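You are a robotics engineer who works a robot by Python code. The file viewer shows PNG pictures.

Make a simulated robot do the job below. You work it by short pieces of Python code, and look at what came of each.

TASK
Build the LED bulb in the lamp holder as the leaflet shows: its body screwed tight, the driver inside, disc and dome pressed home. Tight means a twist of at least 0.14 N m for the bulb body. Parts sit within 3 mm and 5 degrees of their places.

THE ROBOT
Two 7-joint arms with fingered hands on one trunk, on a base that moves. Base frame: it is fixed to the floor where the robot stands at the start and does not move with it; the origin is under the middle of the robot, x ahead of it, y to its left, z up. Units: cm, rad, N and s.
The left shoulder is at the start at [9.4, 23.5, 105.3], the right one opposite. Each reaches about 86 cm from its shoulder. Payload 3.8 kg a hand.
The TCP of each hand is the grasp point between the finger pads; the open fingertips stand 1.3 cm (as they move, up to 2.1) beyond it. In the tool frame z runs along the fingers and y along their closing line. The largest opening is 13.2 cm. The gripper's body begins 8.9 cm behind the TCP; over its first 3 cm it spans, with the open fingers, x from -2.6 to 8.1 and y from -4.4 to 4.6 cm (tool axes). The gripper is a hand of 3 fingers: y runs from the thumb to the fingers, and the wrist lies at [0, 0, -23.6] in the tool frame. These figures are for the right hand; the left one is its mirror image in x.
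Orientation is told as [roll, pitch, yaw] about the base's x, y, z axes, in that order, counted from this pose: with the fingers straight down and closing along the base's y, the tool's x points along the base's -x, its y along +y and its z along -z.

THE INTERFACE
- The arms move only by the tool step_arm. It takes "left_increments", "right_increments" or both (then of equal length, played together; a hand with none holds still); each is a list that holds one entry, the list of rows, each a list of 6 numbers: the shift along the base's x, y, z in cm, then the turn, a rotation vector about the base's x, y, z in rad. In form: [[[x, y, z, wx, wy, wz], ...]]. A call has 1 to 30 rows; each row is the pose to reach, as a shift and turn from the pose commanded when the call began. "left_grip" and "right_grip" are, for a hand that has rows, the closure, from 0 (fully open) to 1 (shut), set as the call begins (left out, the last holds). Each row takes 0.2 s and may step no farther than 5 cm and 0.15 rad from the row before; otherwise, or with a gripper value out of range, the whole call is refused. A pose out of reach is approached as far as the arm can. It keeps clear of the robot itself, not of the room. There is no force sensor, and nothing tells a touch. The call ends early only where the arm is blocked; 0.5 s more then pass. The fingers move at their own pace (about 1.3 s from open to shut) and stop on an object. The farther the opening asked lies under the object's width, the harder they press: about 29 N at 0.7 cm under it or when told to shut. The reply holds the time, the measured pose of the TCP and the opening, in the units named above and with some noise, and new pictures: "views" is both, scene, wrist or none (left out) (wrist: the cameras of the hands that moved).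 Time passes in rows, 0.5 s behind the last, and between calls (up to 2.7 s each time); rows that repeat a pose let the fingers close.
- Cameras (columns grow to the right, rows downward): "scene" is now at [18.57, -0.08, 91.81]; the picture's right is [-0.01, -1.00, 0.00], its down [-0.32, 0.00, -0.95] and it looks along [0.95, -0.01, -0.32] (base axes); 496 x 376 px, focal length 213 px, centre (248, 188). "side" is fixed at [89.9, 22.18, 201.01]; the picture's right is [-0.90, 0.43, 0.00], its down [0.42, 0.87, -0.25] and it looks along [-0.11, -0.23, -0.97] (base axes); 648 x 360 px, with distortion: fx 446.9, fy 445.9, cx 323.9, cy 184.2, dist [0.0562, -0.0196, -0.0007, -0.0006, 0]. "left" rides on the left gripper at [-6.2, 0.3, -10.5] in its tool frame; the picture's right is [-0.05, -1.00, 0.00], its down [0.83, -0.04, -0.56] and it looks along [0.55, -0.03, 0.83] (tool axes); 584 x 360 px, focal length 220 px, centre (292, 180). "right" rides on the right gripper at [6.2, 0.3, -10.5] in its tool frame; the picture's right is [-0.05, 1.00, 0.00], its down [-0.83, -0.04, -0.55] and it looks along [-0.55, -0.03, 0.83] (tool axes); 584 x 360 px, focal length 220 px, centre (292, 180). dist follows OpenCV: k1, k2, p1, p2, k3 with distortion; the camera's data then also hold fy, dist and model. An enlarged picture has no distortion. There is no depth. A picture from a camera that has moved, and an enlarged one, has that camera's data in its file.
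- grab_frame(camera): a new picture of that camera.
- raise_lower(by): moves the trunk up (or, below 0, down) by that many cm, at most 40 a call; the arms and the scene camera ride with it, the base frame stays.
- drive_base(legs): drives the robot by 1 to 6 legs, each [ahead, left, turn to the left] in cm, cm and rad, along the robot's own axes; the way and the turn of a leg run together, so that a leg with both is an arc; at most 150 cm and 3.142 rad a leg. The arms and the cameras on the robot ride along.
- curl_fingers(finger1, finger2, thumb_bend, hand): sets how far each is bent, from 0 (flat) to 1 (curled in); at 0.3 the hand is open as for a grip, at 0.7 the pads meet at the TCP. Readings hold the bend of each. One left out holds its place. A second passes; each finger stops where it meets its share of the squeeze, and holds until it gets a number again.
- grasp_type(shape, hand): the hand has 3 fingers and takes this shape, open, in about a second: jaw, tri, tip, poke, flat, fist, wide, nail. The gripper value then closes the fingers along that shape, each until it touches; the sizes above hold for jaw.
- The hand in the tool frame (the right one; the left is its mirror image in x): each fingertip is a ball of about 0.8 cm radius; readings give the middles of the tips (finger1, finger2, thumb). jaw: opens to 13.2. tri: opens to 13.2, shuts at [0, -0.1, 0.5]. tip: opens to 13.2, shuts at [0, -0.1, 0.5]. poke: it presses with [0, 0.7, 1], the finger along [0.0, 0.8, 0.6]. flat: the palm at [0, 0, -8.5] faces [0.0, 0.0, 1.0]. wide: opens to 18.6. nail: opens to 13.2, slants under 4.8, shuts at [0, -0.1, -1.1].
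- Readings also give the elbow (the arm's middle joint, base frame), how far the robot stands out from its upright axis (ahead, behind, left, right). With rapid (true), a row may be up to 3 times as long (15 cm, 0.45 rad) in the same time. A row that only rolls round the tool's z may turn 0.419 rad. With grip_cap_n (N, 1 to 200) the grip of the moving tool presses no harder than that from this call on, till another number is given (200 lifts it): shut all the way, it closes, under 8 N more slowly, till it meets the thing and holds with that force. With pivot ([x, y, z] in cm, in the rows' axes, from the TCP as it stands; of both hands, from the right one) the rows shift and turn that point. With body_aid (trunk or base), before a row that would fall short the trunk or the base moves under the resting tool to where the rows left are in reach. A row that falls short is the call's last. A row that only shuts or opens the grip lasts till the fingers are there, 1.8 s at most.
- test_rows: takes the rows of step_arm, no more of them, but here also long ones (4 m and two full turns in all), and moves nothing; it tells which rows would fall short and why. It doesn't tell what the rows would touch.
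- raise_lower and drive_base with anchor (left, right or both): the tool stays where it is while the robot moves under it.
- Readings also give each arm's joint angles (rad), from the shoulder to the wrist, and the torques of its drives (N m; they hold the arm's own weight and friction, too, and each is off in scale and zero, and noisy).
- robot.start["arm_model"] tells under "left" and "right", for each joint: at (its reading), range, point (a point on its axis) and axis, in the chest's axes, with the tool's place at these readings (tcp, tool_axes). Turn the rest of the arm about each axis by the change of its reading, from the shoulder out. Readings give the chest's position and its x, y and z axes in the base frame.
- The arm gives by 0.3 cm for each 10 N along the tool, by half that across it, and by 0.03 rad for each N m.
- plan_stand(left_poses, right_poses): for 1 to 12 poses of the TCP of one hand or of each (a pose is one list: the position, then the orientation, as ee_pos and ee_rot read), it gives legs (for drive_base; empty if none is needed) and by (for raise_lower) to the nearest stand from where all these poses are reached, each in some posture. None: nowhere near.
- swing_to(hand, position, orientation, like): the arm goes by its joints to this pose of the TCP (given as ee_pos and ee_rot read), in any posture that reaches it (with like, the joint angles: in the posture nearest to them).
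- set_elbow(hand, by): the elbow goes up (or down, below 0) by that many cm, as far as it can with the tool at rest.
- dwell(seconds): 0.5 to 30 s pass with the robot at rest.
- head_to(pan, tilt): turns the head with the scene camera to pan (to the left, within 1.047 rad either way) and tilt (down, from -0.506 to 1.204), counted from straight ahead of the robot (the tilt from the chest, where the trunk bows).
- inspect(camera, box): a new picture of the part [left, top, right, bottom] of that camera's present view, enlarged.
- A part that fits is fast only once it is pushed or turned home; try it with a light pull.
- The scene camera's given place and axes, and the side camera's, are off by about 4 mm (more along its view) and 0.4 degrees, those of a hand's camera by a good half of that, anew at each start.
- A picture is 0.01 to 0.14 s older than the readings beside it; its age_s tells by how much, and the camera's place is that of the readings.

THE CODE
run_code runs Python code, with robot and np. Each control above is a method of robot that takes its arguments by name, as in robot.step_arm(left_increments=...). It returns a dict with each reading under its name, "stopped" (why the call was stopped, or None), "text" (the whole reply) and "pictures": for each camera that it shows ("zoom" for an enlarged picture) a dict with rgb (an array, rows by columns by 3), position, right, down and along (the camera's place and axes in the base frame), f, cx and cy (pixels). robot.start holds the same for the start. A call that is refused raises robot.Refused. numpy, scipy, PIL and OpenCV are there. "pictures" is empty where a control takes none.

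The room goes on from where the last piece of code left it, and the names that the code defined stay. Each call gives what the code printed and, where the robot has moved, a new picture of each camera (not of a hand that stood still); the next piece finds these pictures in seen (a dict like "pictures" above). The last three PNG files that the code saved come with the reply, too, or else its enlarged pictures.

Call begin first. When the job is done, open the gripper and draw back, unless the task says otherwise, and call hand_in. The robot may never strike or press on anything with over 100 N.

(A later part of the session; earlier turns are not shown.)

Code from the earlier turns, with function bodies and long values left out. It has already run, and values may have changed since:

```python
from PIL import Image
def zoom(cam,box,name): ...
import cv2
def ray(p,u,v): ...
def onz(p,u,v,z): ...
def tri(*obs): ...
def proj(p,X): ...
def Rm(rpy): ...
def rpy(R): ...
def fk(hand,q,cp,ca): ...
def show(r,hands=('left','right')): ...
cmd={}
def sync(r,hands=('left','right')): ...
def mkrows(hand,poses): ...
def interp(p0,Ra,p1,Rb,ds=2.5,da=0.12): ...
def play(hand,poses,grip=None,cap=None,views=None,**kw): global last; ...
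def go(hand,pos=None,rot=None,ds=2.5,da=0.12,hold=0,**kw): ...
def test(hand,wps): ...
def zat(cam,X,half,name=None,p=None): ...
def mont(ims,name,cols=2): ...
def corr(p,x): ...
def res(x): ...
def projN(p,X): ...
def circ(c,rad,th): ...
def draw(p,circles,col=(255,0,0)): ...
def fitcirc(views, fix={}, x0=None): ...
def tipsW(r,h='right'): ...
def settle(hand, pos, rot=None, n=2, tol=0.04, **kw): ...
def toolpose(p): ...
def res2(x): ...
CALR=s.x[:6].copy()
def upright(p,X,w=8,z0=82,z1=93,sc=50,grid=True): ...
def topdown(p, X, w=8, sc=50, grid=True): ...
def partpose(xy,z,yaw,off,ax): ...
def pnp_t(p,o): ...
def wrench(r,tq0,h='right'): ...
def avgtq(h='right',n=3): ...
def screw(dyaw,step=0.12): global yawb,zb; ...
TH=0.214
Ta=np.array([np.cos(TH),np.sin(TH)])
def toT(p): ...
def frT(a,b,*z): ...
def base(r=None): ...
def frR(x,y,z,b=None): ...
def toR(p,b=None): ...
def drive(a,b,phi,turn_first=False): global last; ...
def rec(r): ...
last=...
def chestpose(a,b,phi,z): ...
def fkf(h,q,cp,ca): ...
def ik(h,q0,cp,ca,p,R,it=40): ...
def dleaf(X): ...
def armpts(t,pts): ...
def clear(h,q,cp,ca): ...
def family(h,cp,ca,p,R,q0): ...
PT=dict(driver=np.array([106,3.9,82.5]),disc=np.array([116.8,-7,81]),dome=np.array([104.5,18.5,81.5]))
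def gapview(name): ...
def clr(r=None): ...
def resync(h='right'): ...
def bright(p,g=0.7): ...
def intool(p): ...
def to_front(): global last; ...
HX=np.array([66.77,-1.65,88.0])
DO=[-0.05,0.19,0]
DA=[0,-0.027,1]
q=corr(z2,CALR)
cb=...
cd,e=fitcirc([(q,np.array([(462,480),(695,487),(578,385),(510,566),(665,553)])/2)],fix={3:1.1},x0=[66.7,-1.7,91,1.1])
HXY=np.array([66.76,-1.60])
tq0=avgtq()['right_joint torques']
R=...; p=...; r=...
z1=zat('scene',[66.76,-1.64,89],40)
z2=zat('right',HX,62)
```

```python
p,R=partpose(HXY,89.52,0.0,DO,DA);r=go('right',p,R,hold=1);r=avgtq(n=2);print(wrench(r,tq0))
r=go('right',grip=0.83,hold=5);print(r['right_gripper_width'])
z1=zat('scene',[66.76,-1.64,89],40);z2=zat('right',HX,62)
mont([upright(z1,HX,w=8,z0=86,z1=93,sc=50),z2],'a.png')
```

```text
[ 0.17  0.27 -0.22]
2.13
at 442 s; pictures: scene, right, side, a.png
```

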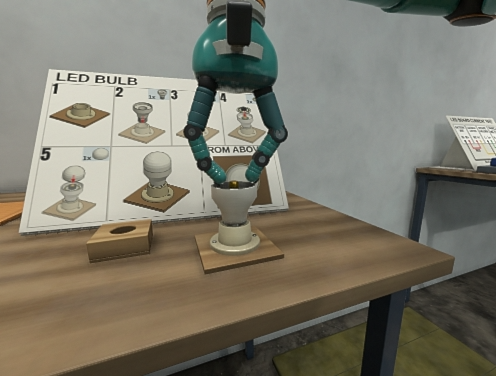

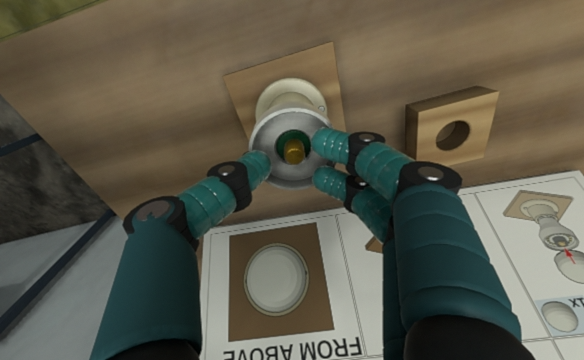

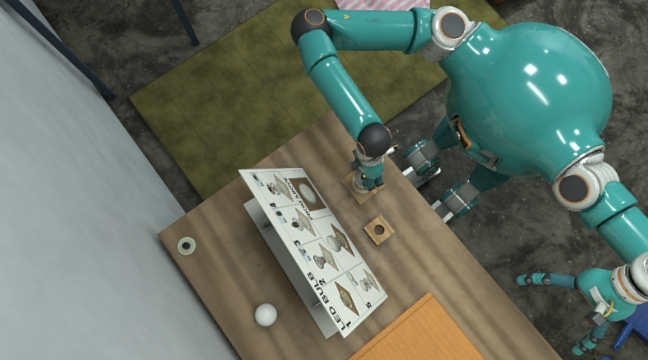

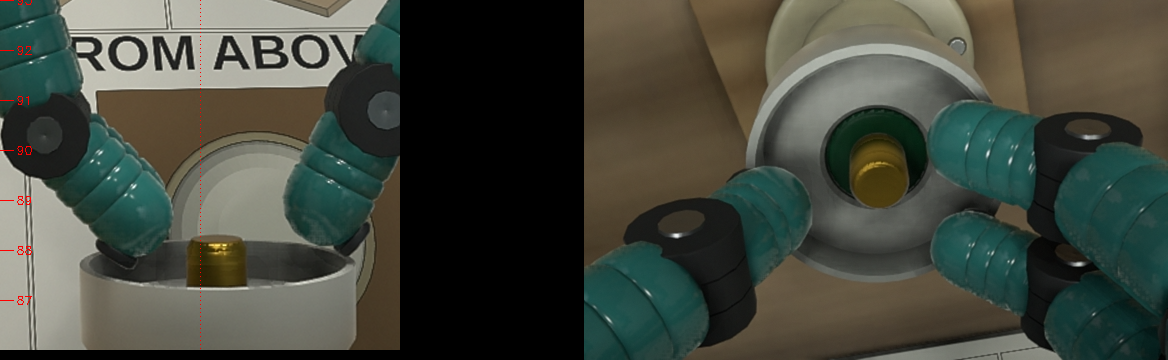

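```python
p,R=partpose(HXY,91.5,0.0,[0,-0.95,0],[0,0,1]);r=go('right',cmd['right'][0]+[0,0,2],ds=1);r=go('right',p,R,grip=0.97,hold=4);print(r['right_fingertips'])
p,R=partpose(HXY,90.1,0.0,[0,-1.1,0],[0,0,1]);r=go('right',p,R,ds=0.5,hold=2);tq0=avgtq()['right_joint torques']
ims=[]
for zb in np.arange(89.9,89.0,-0.15):
    p,R=partpose(HXY,zb,0.0,[0,-1.1,0],[0,0,1]);r=go('right',p,R,hold=1);r=avgtq(n=2);F=wrench(r,tq0);print(round(zb,2),r['right_ee_pos'],F,r['right_fingertips'])
    if F[2]>3.5:break
z1=zat('scene',[66.76,-1.64,89],40)
r=go('right',[66.77,-1.65,93],[0,0,0],ds=1);r=go('right',grip=0.5,hold=3)
z3=zat('scene',[66.76,-1.64,89],40);z2=zat('right',HX,40)
mont([upright(z1,HX,w=8,z0=86,z1=93,sc=50),upright(z3,HX,w=8,z0=86,z1=93,sc=50),z2],'a.png')
```

```text
[[1.21, 0.77, 0.38], [-1.21, 0.8, 0.42], [0.0, -1.06, 0.26]]
89.9 [66.6, -0.48, 89.89] [ 0.14 -0.18  0.12] [[1.21, 0.94, 0.52], [-1.25, 1.04, 0.46], [-0.03, -1.12, 0.47]]
89.75 [66.76, -0.6, 89.75] [-0.11 -0.64  3.4 ] [[1.21, 0.94, 0.52], [-1.25, 1.04, 0.46], [-0.03, -1.12, 0.47]]
89.6 [66.76, -0.6, 89.77] [ 0.1  -1.12  5.32] [[1.21, 0.94, 0.52], [-1.25, 1.04, 0.46], [-0.03, -1.12, 0.47]]
at 454 s; pictures: scene, right, side, a.png
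```

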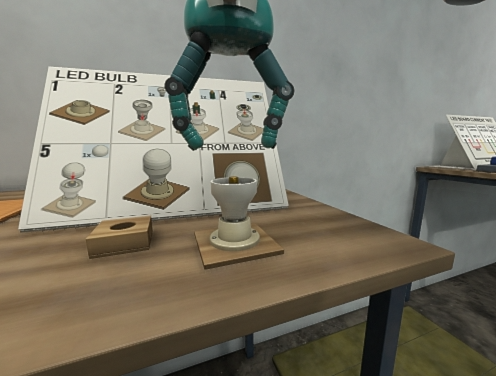

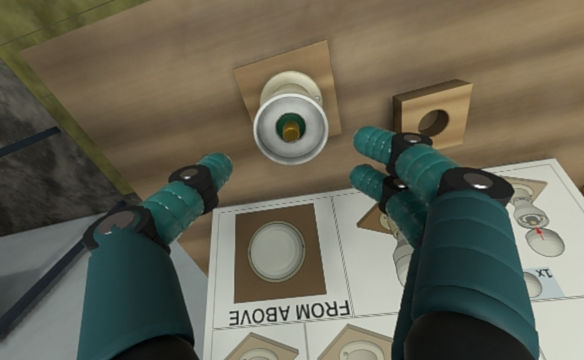

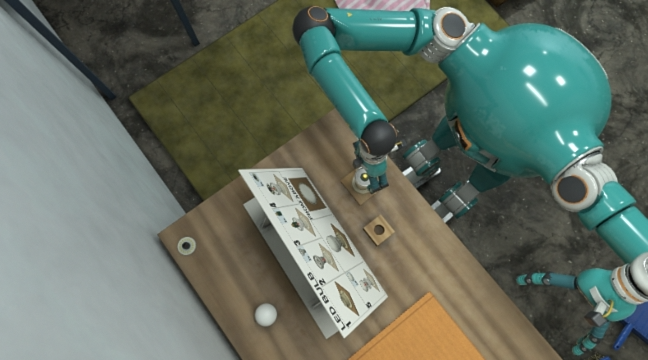

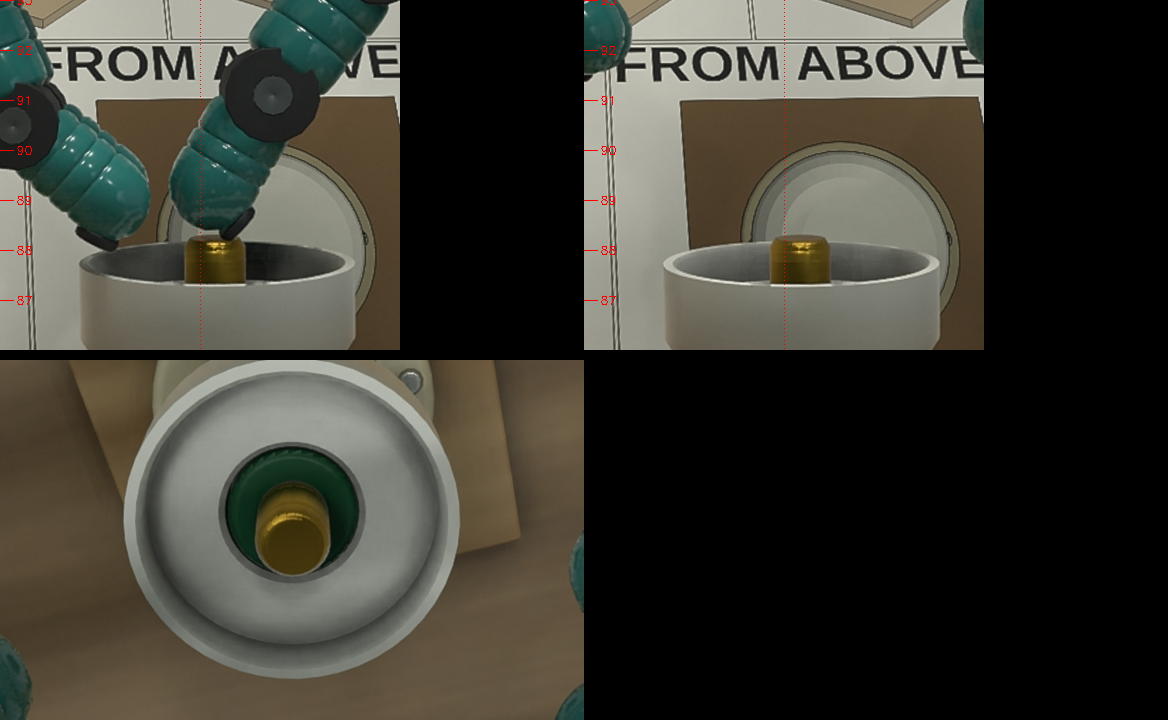

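```python
def to_side(b,a=-20,phi=1.2):
    global last
    r=go('right',[cmd['right'][0][0],cmd['right'][0][1],97],[0,0,base()[2]]);r=go('right',frR(40,-20,102),[0,0,base()[2]])
    r=robot.raise_lower(by=r['trunk travel left (down, up)'][1]);last=r;sync(r);print(r['right_ee_pos'],r['left_ee_pos'],r['chest position'])
    assert r['right_ee_pos'][2]>112
    r=drive(-34,b,phi)
    r=drive(a,b,phi);sync(r);resync()
    return r
r=to_side(19.5);clr()
bt=toT(base()[:2])
for z in [109,113,118]:
    cp,ca=chestpose(bt[0],bt[1],base()[2]-TH,z)
    fam=family('right',cp,ca,np.array([117.1,-6.9,81.5]),Rm([0,0,TH]),[1.2,1.5,-1.5,1,1.7,-1.4,0])
    print(z,[(round(fkf('right',q,cp,ca)[2][3][2]),round(clear('right',q,cp,ca)[0],1),round(q[3],2)) for q in fam][::3])
```

```text
[66.97, -12.14, 115.66] [52.76, 42.1, 127.09] [21.73, -1.15, 118.38]
base T [-33.94  19.68] phi 1.21 stopped None out [44.8, 28.0, 57.3, 51.1] cmd err [-0.46  0.46 -0.3 ]
base T [-21.03  19.77] phi 1.204 stopped stopped in leg 1: the robot was blocked (the scanner: something stands in the base's way); the commanded pose is now the measured one out [44.8, 28.0, 57.3, 51.1] cmd err [-0.64  0.56 -0.3 ]
resync [0.02 0.09 0.03] [-0.68  0.9   0.32]
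tcpT [ 12.52  49.5  115.96] elbT [ 29.5   29.1  126.16] clear leaf 17.3 wall 30.9 chest z 118.39 q [ 1.61  1.11 -0.8   1.83  1.87 -2.01 -0.4 ]
109 [(119, np.float64(5.2), np.float64(1.08)), (119, np.float64(5.0), np.float64(1.07)), (118, np.float64(4.5), np.float64(1.06)), (117, np.float64(3.7), np.float64(1.04)), (114, np.float64(2.7), np.float64(1.02)), (110, np.float64(1.7), np.float64(1.01)), (106, np.float64(1.0), np.float64(1.0))]
113 [(121, np.float64(6.4), np.float64(1.03)), (121, np.float64(6.4), np.float64(1.03)), (121, np.float64(6.3), np.float64(1.02)), (121, np.float64(6.3), np.float64(1.0))]
118 [(121, np.float64(6.5), np.float64(0.88)), (120, np.float64(6.3), np.float64(0.88)), (119, np.float64(5.9), np.float64(0.87)), (118, np.float64(5.5), np.float64(0.86)), (116, np.float64(4.8), np.float64(0.85)), (114, np.float64(4.0), np.float64(0.85)), (111, np.float64(2.9), np.float64(0.85)), (107, np.float64(1.7), np.float64(0.86)), (104, np.float64(0.4), np.float64(0.86)), (102, np.float64(-1.7), np.float64(0.87)), (101, np.float64(-4.0), np.float64(0.88)), (101, np.float64(-3.9), np.float64(0.88)), (102, np.float64(-4.1), np.float64(0.88)), (105, np.float64(-3.9), np.float64(0.88)), (121, np.float64(6.7), np.float64(0.88))]
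at 470 s; pictures: scene, right, left, side
```

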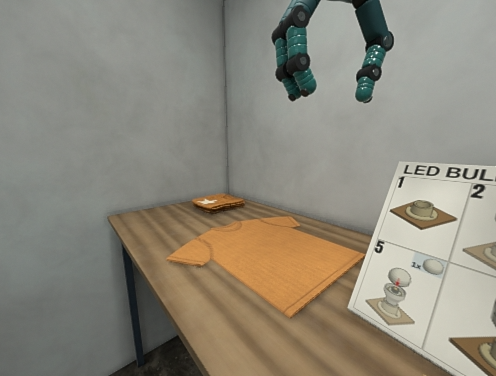

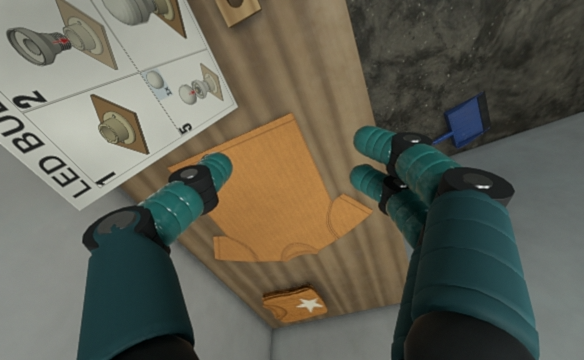

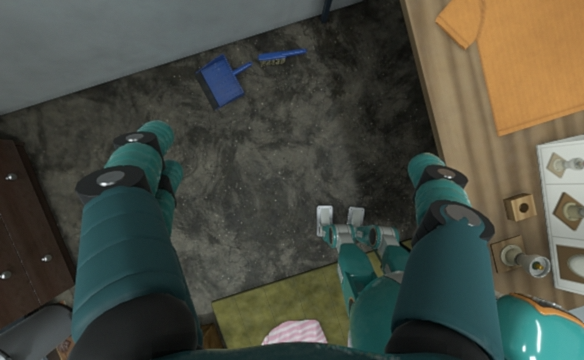

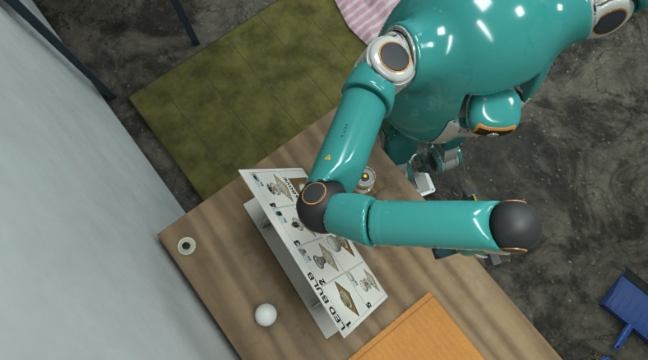

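```python
r=go('right',frT(30,35,115),[0,0,TH+0.6]);clr()
r=go('right',frT(52,12,114),[0,0,TH]);clr()
r=robot.set_elbow(hand='right',by=4);last=r;clr()
for ab,z in [((54,9),104),((54,8),96),((54,7.5),90)]:
    r=go('right',frT(*ab,z),[0,0,TH],hold=2);c=clr()
    if c[0]<4: break
e1=zat('right',PT['disc'],36)
mont([bright(e1)],'a.png',1)
```

```text
tcpT [ 29.99  34.94 114.95] elbT [ 32.23   6.58 129.86] clear leaf 15.3 wall 28.5 chest z 118.36 q [ 1.49  1.86 -0.95  1.94  2.   -1.81 -0.43]
tcpT [ 51.82  11.94 114.24] elbT [ 27.19  -3.71 132.14] clear leaf 18.1 wall 8.8 chest z 118.36 q [ 1.33  2.24 -1.28  1.31  1.95 -1.72 -0.92]
tcpT [ 51.81  11.97 114.29] elbT [ 25.56  -2.22 135.64] clear leaf 18.1 wall 8.8 chest z 118.36 q [ 0.95  2.29 -1.11  1.3   2.14 -1.59 -0.98]
tcpT [ 53.99   8.96 103.98] elbT [ 26.91  -1.88 134.06] clear leaf 14.1 wall 6.6 chest z 118.36 q [ 0.97  2.24 -1.44  1.33  2.22 -1.3  -1.1 ]
tcpT [53.94  7.86 95.96] elbT [ 28.02  -1.3  131.99] clear leaf 12.8 wall 6.8 chest z 118.36 q [ 0.95  2.17 -1.64  1.38  2.28 -1.07 -1.15]
tcpT [54.05  7.24 90.2 ] elbT [ 29.62   0.26 130.3 ] clear leaf 11.8 wall 6.7 chest z 118.36 q [ 0.92  2.08 -1.76  1.36  2.36 -0.92 -1.2 ]
at 481 s; pictures: scene, right, side, a.png
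```

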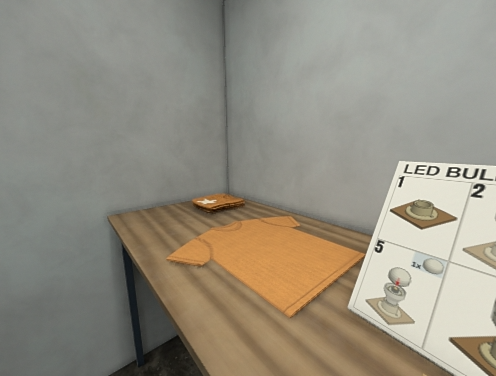

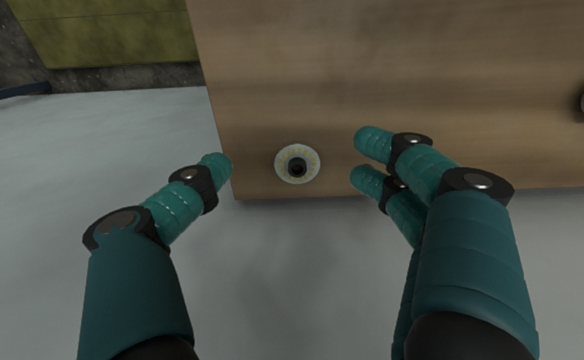

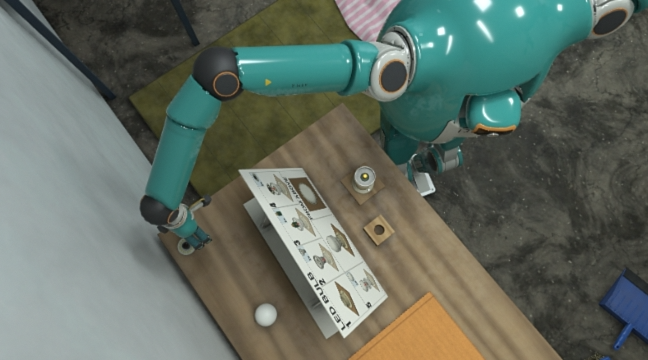

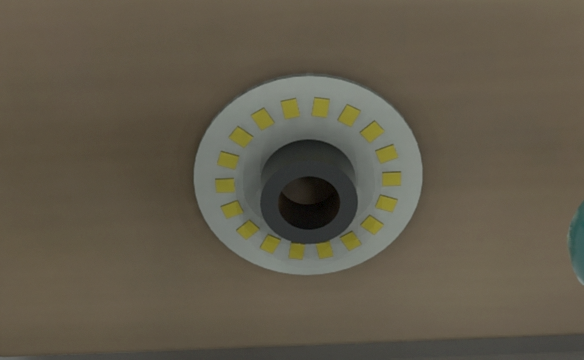

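```python
q=corr(e1,CALR)
cp_,e=fitcirc([(q,[(193,176),(423,174),(308,76),(308,275)])],fix={2:80.05},x0=[117,-7,80,2.4]);print('plate',cp_,e,toT(cp_[:3]))
print('hub top',fitcirc([(q,[(260,203),(358,201),(309,163),(309,243)])],fix={0:cp_[0],1:cp_[1]},x0=[117,-7,81,1]))
print('hole',fitcirc([(q,[(278,203),(340,202),(309,177),(309,230)])],fix={0:cp_[0],1:cp_[1]},x0=[117,-7,81,0.6]))
pw=robot.grab_frame(camera='right')['pictures']['right'];q=corr(pw,CALR)
print('table back',toT(onz(q,300,197,79.85)),'wall-floor',toT(onz(q,120,90,0)),toT(onz(q,200,86,0)))
r=go('right',frT(52,7.4,85),hold=3,ds=1.5);clr();e2=zat('right',cp_[:3],36)
r=go('right',frT(57.5,7.4,85),hold=3,ds=1.5);clr();e3=zat('right',cp_[:3],45)
mont([bright(e2),bright(e3)],'a.png')
```

```text
plate [117.41  -6.55  80.05   2.43] 0.005 [59.79  7.62 80.05]
hub top (array([117.41,  -6.55,  80.98,   0.98]), 0.024)
hole (array([117.41,  -6.55,  80.98,   0.63]), 0.005)
table back [64.23  7.79 79.85] wall-floor [ 64.98 -67.67   0.  ] [ 65.11 -32.71   0.  ]
tcpT [51.91  7.23 84.84] elbT [ 30.84   1.25 128.67] clear leaf 8.0 wall 8.8 chest z 118.36 q [ 0.87  2.02 -1.83  1.43  2.4  -0.74 -1.19]
tcpT [57.41  7.28 85.1 ] elbT [ 32.99   3.96 125.64] clear leaf 9.4 wall 3.2 chest z 118.36 q [ 0.86  1.87 -1.84  1.09  2.56 -0.89 -1.36]
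at 484 s; pictures: scene, right, side, a.png
```

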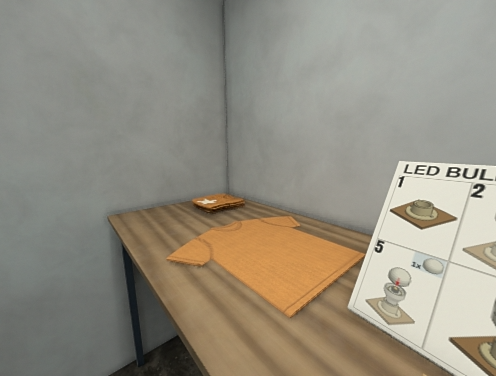

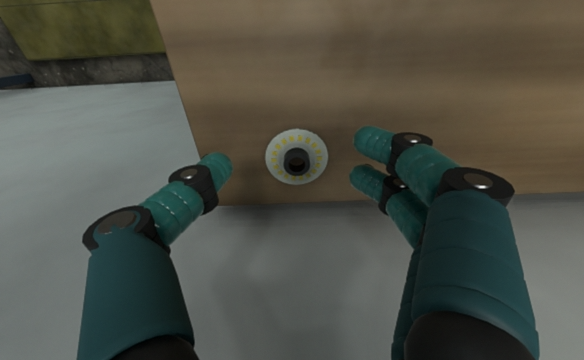

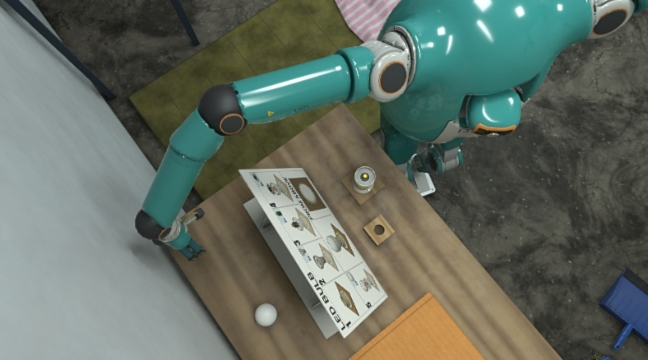

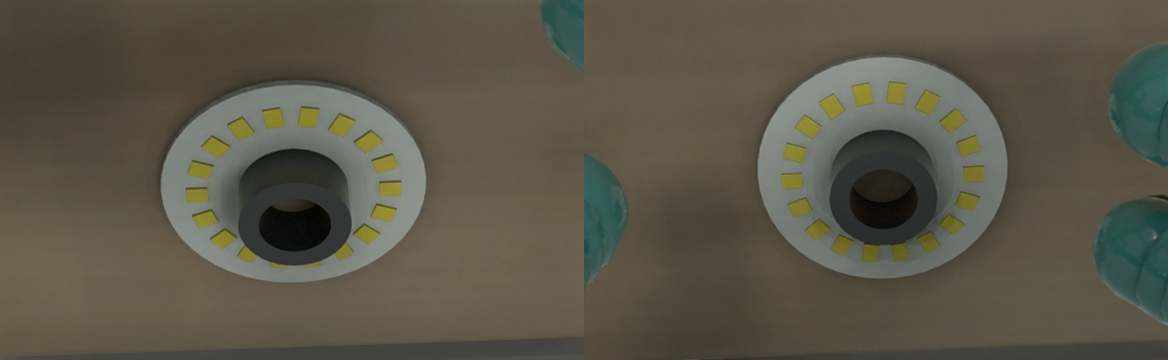

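```python
q2,q3=corr(e2,CALR),corr(e3,CALR);q1=corr(e1,CALR)
V=[(q1,[(193,176),(423,174),(308,76),(308,275)]),(q2,[(161,184),(426,182),(294,85),(294,283)]),(q3,[(173,168),(424,166),(299,57),(299,278)])]
cp_,e=fitcirc(V,x0=[117,-7,80,2.4]);print('plate',cp_,e,toT(cp_[:3]))
for v in V: print(fitcirc([v],fix={3:2.42},x0=[117,-7,80,2.4]))
c3,_=fitcirc([V[1]],fix={3:2.42},x0=[117,-7,80,2.4])
print('hub top',fitcirc([(q2,[(238,224),(352,223),(295,183),(295,266)])],fix={0:c3[0],1:c3[1]},x0=[117,-7,81,1]),'plate bottom',fitcirc([(q2,[(294,80)])],fix={0:c3[0],1:c3[1],3:2.42},x0=[117,-7,80,1]))
print(toolpose(e3)[0],cmd['right'][0],r['right_ee_pos'])
KX=np.array([117.38,-6.55])
p,R=partpose(KX,82.8,TH,[0,0.1,0],[0,0,1]);print(test('right',[(p,R),(p-[0,0,1.5],R)])[:200])
r=go('right',cmd['right'][0]+[0,0,-1.2],grip=0.76,hold=3)
r=go('right',p,R,ds=0.6,hold=3);clr();print(r['right_gripper_width'],r['right_fingertips'],r['right_joint torques'])
e4=zat('right',cp_[:3],60)
Image.fromarray(bright(e4)).resize((1168,720),Image.LANCZOS).save('a.png')
```

```text
plate [117.17  -6.58  80.49   2.37] 0.037 [59.56  7.65 80.49]
(array([117.38,  -6.56,  80.1 ,   2.42]), 0.005)
(array([117.46,  -6.56,  80.19,   2.42]), 0.003)
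(array([117.37,  -6.47,  80.13,   2.42]), 0.008)
hub top (array([117.46,  -6.56,  81.09,   1.  ]), 0.004) plate bottom (array([117.46,  -6.56,  80.04,   2.42]), 0.0)
[115.29  -7.18  85.04] [115.22  -7.26  85.  ] [115.15, -7.39, 85.1]
every row is in reach
right fingertips at the last pose, as now bent (base frame): [[115.3, -3.0, 80.8], [117.6, -2.4, 80.8], [118.2, -10.8, 80.9]]
tcpT [59.65  7.4  82.94] elbT [ 34.05   5.89 121.75] clear leaf 7.6 wall 1.0 chest z 118.36 q [ 0.78  1.74 -1.83  0.88  2.68 -0.94 -1.46]
3.04 [[1.25, 2.38, 0.56], [-1.1, 2.36, 0.54], [-0.09, -2.46, 0.38]] [4.21, 16.2, 1.29, -4.4, -0.17, 0.31, 0.03]
at 487 s; pictures: scene, right, side, a.png
```

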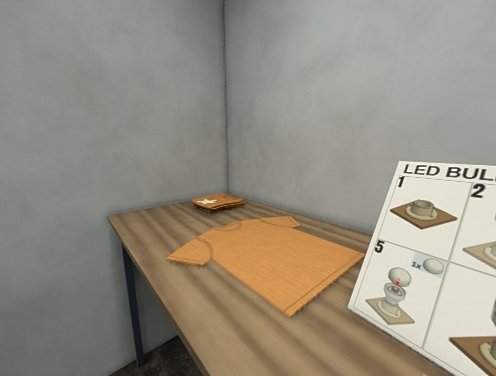

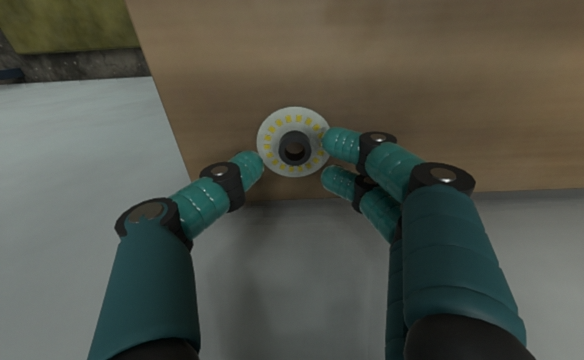

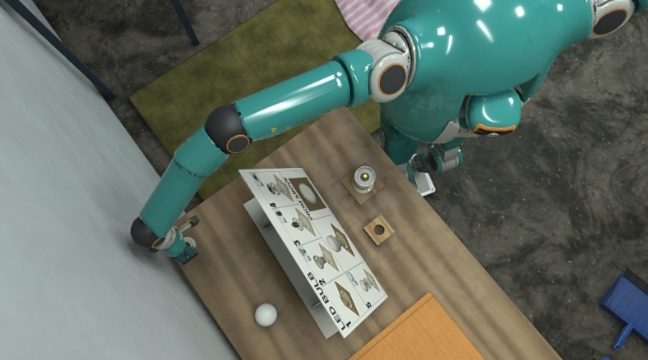

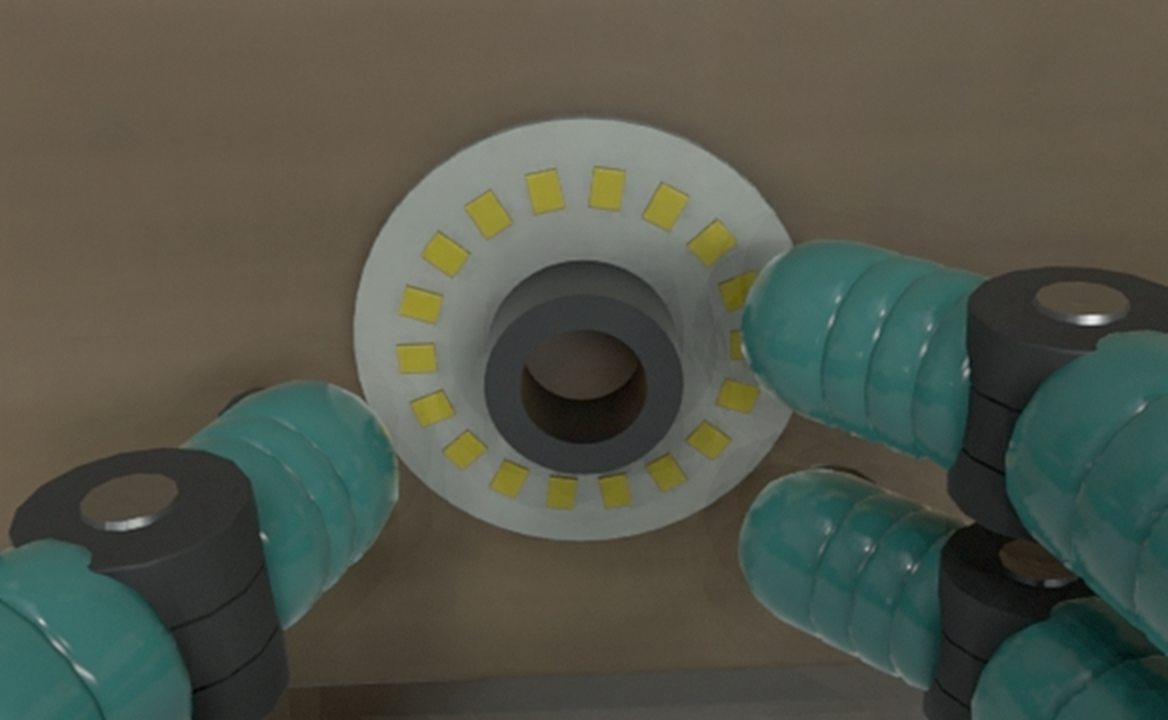

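```python
qt=intool(e4)
c,e=fitcirc([(qt,np.array([(354,328),(586,119),(586,541),(790,240),(790,420)])/2)],fix={3:2.42},x0=[0,0,2.7,2.4]);print('plate',c,e)
print('hub top',fitcirc([(qt,np.array([(484,384),(684,382),(584,295),(584,473)])/2)],fix={3:1.0},x0=[0,0,1.7,1]))
print('hub top',fitcirc([(qt,np.array([(484,384),(684,382),(584,295),(584,473)])/2)],fix={0:c[0],1:c[1]},x0=[0,0,1.7,1]))
print(cmd['right'][0],rpy(toolpose(e4)[1]),r['right_ee_rot'])
```

```text
plate [0.01 0.19 2.7  2.42] 0.004
hub top (array([0.  , 0.2 , 1.83, 1.  ]), 0.008)
hub top (array([0.01, 0.19, 1.81, 1.  ]), 0.008)
[117.4   -6.65  82.8 ] [ 0.   -0.    0.22] [-0.001, -0.004, 0.218]
at 487 s; pictures: none, as the robot has not moved
```

```python
r=go('right',cmd['right'][0]+[0,0,-0.7],grip=0.84,ds=0.3,hold=4);print(r['right_gripper_width'],r['right_fingertips']);tq0=avgtq()['right_joint torques']
for dz in [0.3,0.12,0.1,0.08]:
    r=go('right',cmd['right'][0]+[0,0,-dz],hold=1);r=avgtq(n=2);F=wrench(r,tq0);print(cmd['right'][0][2],r['right_ee_pos'],F)
    if F[2]>1.5:break
clr(r)
r=go('right',grip=1.0,cap=6,hold=9);print(r['right_gripper_width'],r['right_fingertips'])
e5=zat('right',cp_[:3],60)
r=go('right',cmd['right'][0]+[0,0,0.6],ds=0.15,hold=2);print(r['right_gripper_width'],r['right_fingertips'])
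e6=zat('right',cp_[:3]+[0,0,.6],60)
mont([bright(e5),bright(e6)],'a.png')
```

```text
2.24 [[1.28, 1.92, 0.64], [-1.21, 1.84, 0.46], [0.02, -2.07, 0.44]]
81.8 [117.31, -6.8, 81.8] [ 0.62  0.29 -1.16]
81.67999999999999 [117.33, -6.61, 81.63] [ 0.96  0.53 -2.24]
81.58 [117.32, -6.58, 81.62] [ 0.79  0.59 -0.19]
81.5 [117.34, -6.56, 81.59] [0.48 0.22 0.18]
tcpT [59.72  7.63 81.59] elbT [ 34.1    5.64 120.72] clear leaf 6.5 wall 1.0 chest z 118.27 q [ 0.69  1.71 -1.72  0.85  2.66 -0.94 -1.45]
1.18 [[1.14, 1.39, 0.53], [-1.22, 0.98, 0.57], [-0.05, -1.64, 0.4]]
1.13 [[1.14, 1.39, 0.53], [-1.22, 0.98, 0.57], [-0.05, -1.64, 0.4]]
at 500 s; pictures: scene, right, side, a.png
```

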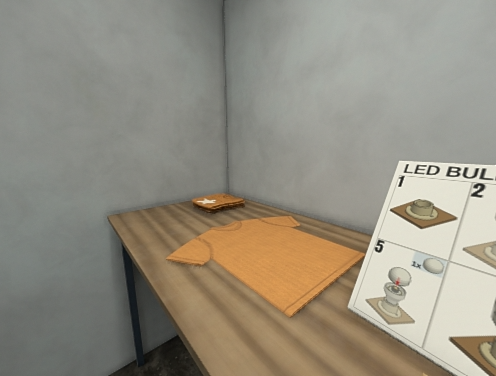

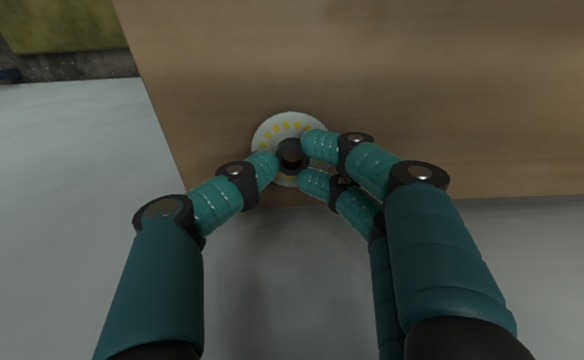

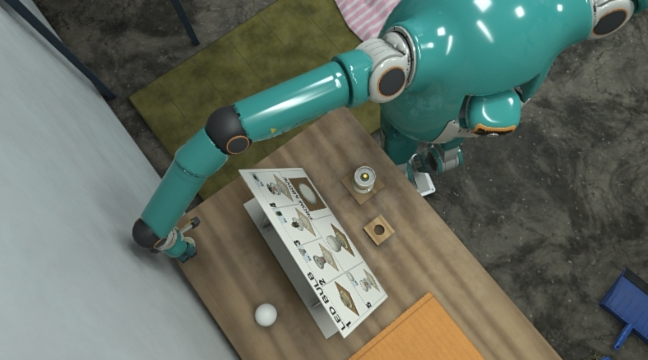

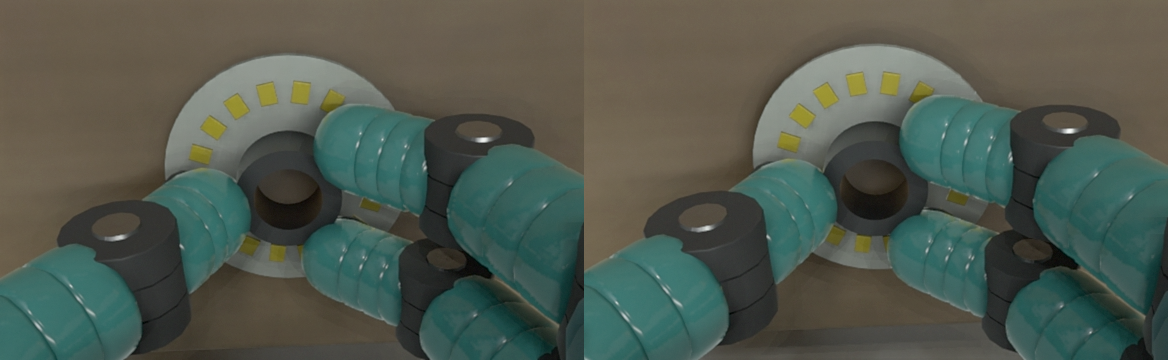

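```python
def hubview():
    rr=robot.inspect(camera='right',box=[232,105,352,205]);return rr['pictures']['zoom']
h0=hubview()
p0=cmd['right'][0].copy()
r=go('right',p0+np.r_[-3*Ta,0.3],ds=1.5);r=go('right',p0+np.r_[-6*Ta,0.3],ds=3)
r=robot.dwell(seconds=10);print(r['right_gripper_width'],r['right_fingertips']);clr(r)
h1=hubview()
mont([bright(h0),bright(h1)],'a.png')
```

```text
1.14 [[1.14, 1.39, 0.53], [-1.22, 0.98, 0.57], [-0.05, -1.64, 0.4]]
tcpT [53.69  7.64 82.46] elbT [ 32.45   2.79 126.41] clear leaf 7.3 wall 7.0 chest z 118.27 q [ 0.71  1.92 -1.71  1.31  2.5  -0.74 -1.27]
at 512 s; pictures: scene, right, side, a.png
```

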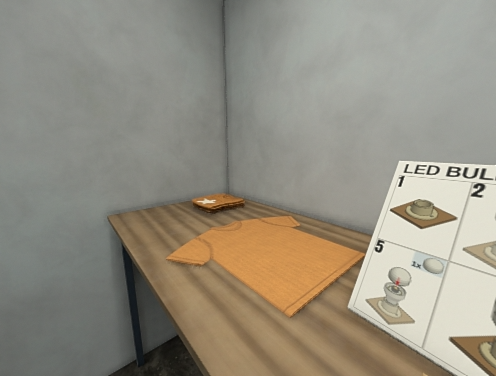

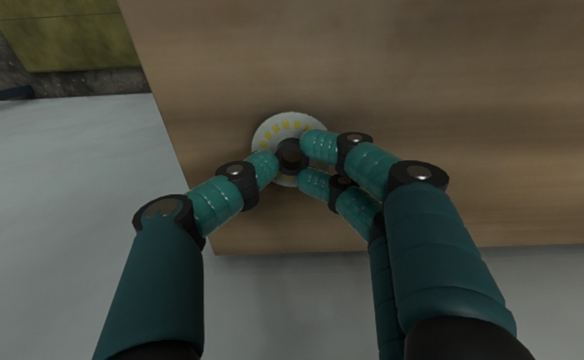

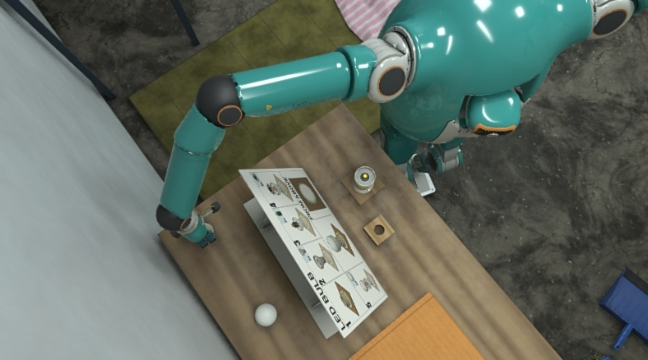

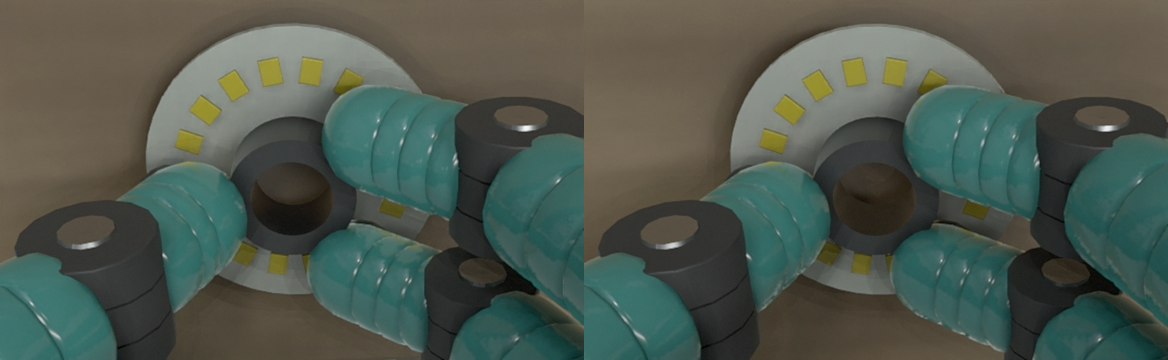

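```python
r=go('right',frT(53,9,95),ds=1.5);clr()
r=go('right',frT(52,11,113),ds=1.5);clr()
r=go('right',frT(32,36,115),[0,0,TH+0.6],ds=1.8);r=go('right',frR(44,-25,115),[0,0,TH+1.2],ds=1.8);clr();print(r['right_gripper_width'])
def to_front():
    global last
    r=drive(-31,33,0)
    r=robot.raise_lower(by=105.2-r['chest position'][2]);last=r;sync(r);resync();show(r,['right'])
    return r
r=to_front()
h2=hubview();mont([bright(h1),bright(h2)],'a.png')
```

```text
tcpT [53.09  9.   94.9 ] elbT [ 28.41  -0.37 132.9 ] clear leaf 11.8 wall 7.8 chest z 118.27 q [ 0.77  2.17 -1.51  1.44  2.33 -1.   -1.13]
tcpT [ 51.88  10.89 112.89] elbT [ 24.98  -2.12 136.47] clear leaf 17.2 wall 8.9 chest z 118.46 q [ 0.83  2.32 -1.13  1.32  2.23 -1.5  -1.04]
tcpT [ 18.05  51.9  114.95] elbT [ 30.22  26.32 130.23] clear leaf 20.5 wall 30.4 chest z 118.26 q [ 1.78  1.24 -1.16  1.69  1.91 -1.83 -0.66]
0.02
base T [-30.68  32.83] phi 0.013 stopped None out [49.3, 28.0, 57.3, 52.1] cmd err [0.2  0.28 0.04]
resync [ 0.16  0.14 -0.08] [ 0.28  0.96 -0.1 ]
t 531.8 stopped None base [23.64, -1.13, 0.227] chest [28.19, -0.56, 104.99] out [48.9, 28.0, 60.8, 54.7]
right pos [71.88, -15.97, 102.05] rot [0.0, -0.003, 0.208] w 0.02 
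  q [1.941, 1.382, -0.761, 1.932, 1.941, -2.009, -0.433] tq [10.46, 4.6, 4.68, -1.65, -0.21, 0.32, -0.05] elb [63.34, -41.04, 112.21]
at 532 s; pictures: scene, right, left, side, a.png
```

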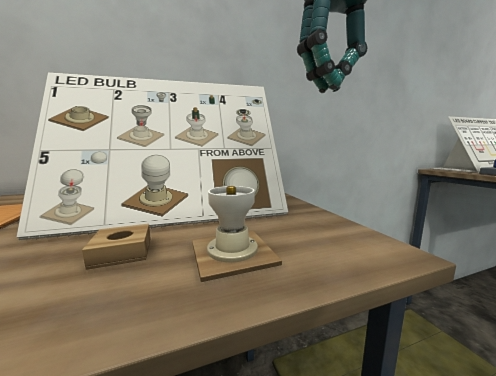

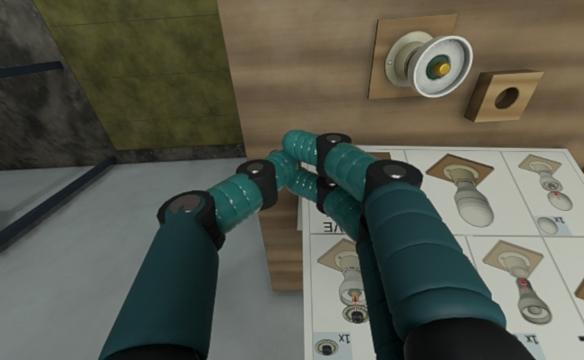

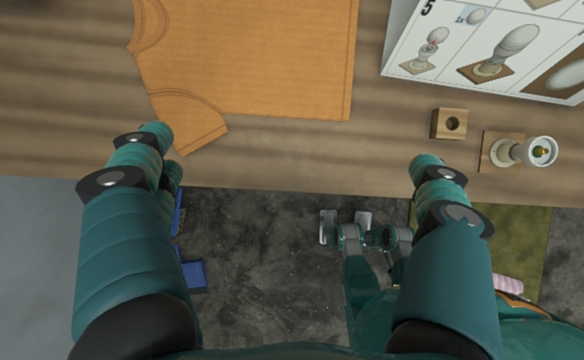

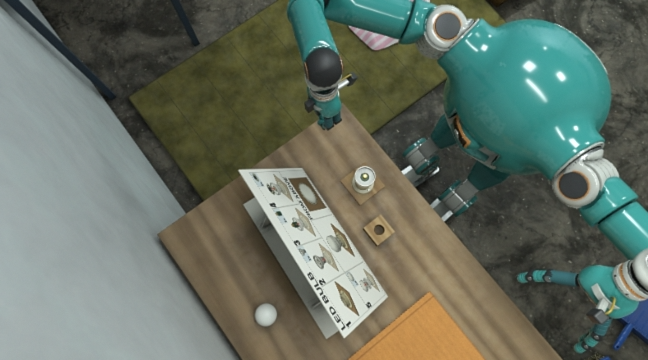

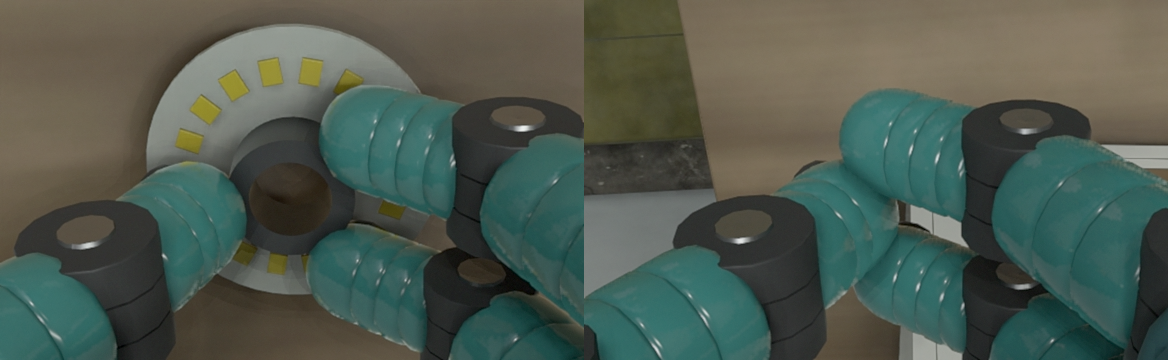

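```python
zoom('side',[100,120,370,360],'a.png')
zoom('side',[330,130,648,360],'b.png')
zoom('side',[60,0,400,200],'c.png')
```

```text
at 535 s; pictures: a.png, b.png, c.png
```

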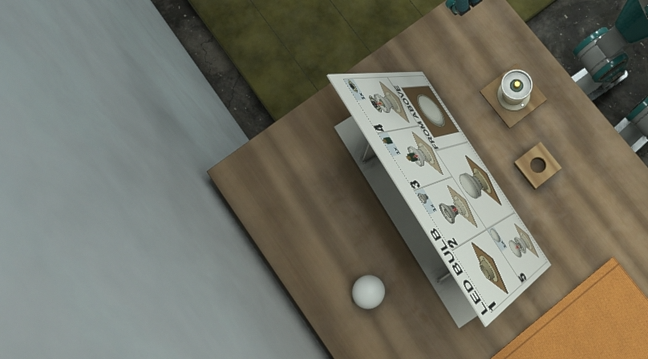

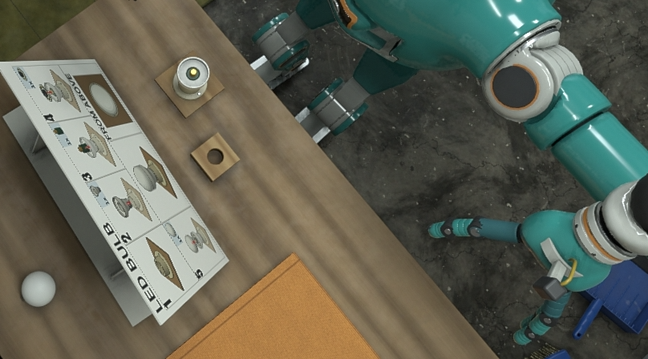

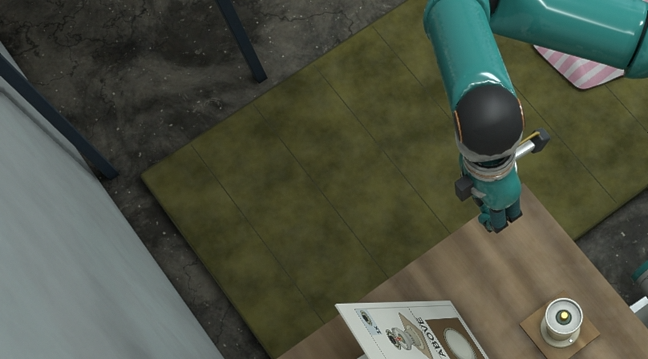

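```python
ims=[]
for pan,tilt in [(0,0.9),(-0.8,0.8),(0.8,0.8),(0.6,0.1)]:
    r=robot.head_to(pan=pan,tilt=tilt);ims.append(r['pictures']['scene'])
SR=ims
mont([cv2.resize(bright(i),None,fx=1.3,fy=1.3,interpolation=cv2.INTER_CUBIC) for i in ims],'a.png')
```

```text
at 544 s; pictures: scene, side, a.png
```

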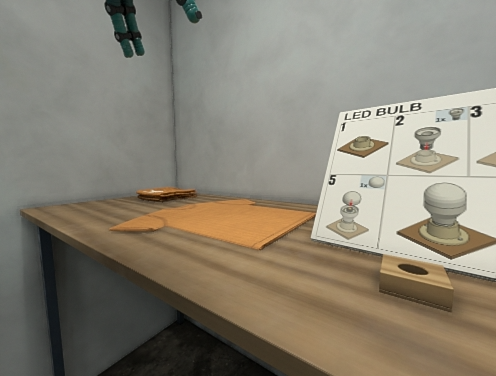

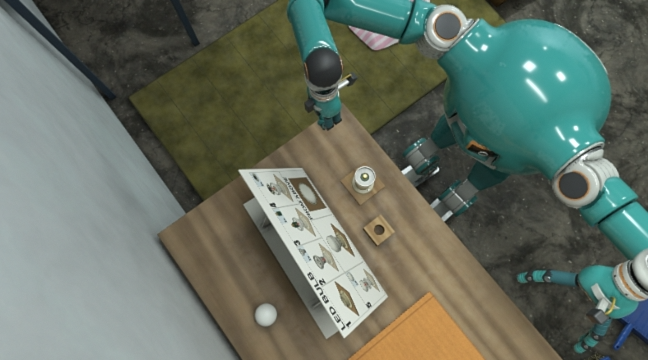

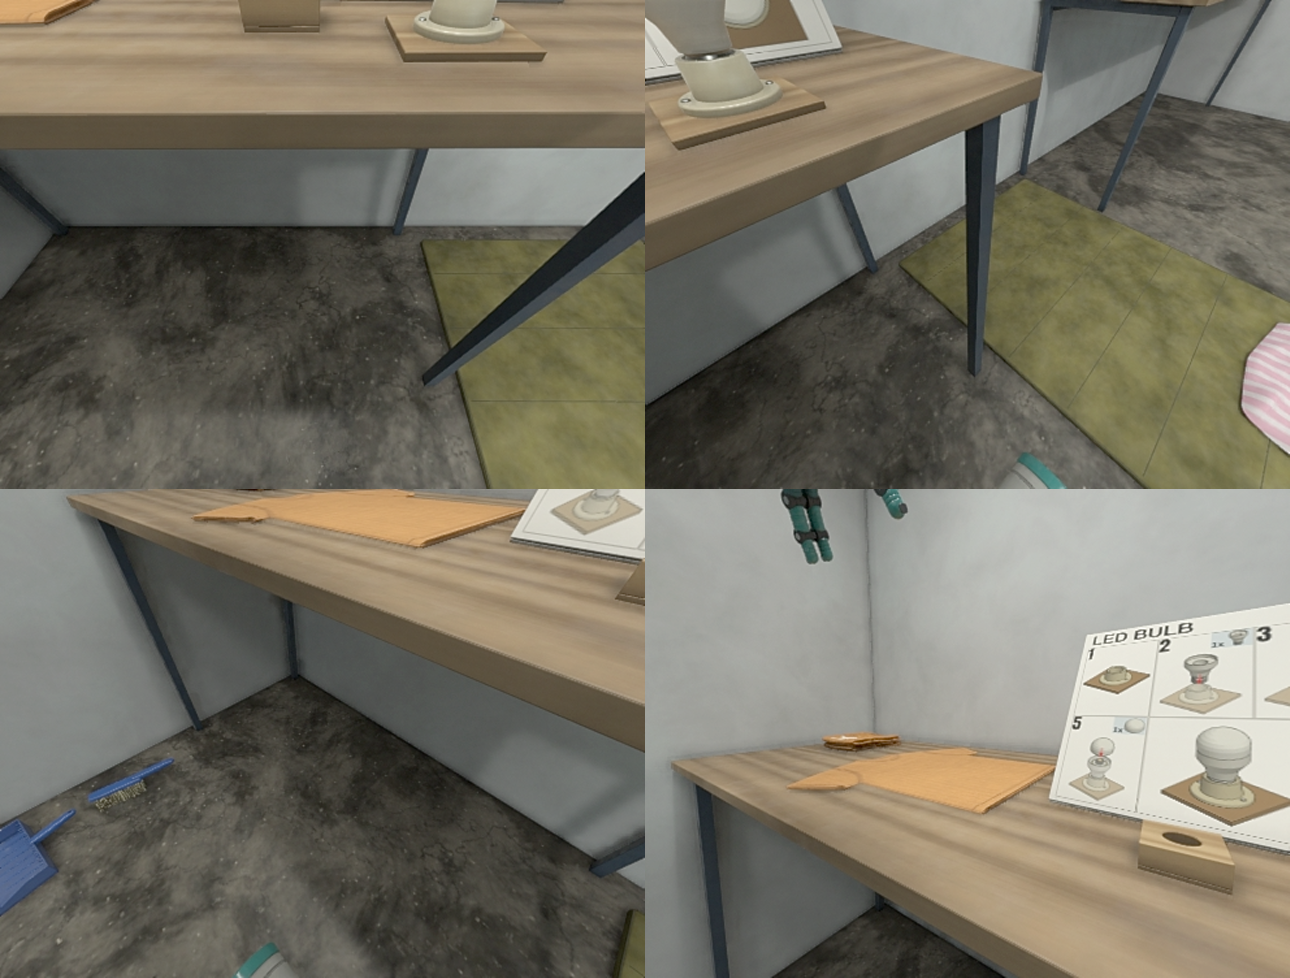

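```python
r=robot.head_to(pan=0,tilt=0.3)
print(test('right',[(frT(25,-6,100),[0,0,TH+1.5]),(frT(33,-6,90),[0,0,TH+1.5])])[:200])
r=go('right',frT(25,-6,100),[0,0,TH+1.5],grip=0.0,cap=200);r=go('right',frT(34,-5,90),[0,0,TH+1.5],hold=2,views='wrist');clr()
pw=r['pictures']['right']
Image.fromarray(bright(pw,0.6)).resize((1168,720),Image.LANCZOS).save('a.png')
```

```text
every row is in reach
right fingertips at the last pose, as now bent (base frame): [[93.9, -27.0, 89.3], [93.6, -24.6, 89.3], [94.5, -25.7, 89.4]]
tcpT [33.89 -5.13 89.66] elbT [  4.41  -9.84 109.26] clear leaf 8.8 wall 26.9 chest z 105.07 q [ 1.94  1.17 -1.18  0.98  1.59 -1.72 -2.81]
at 552 s; pictures: scene, right, side, a.png
```

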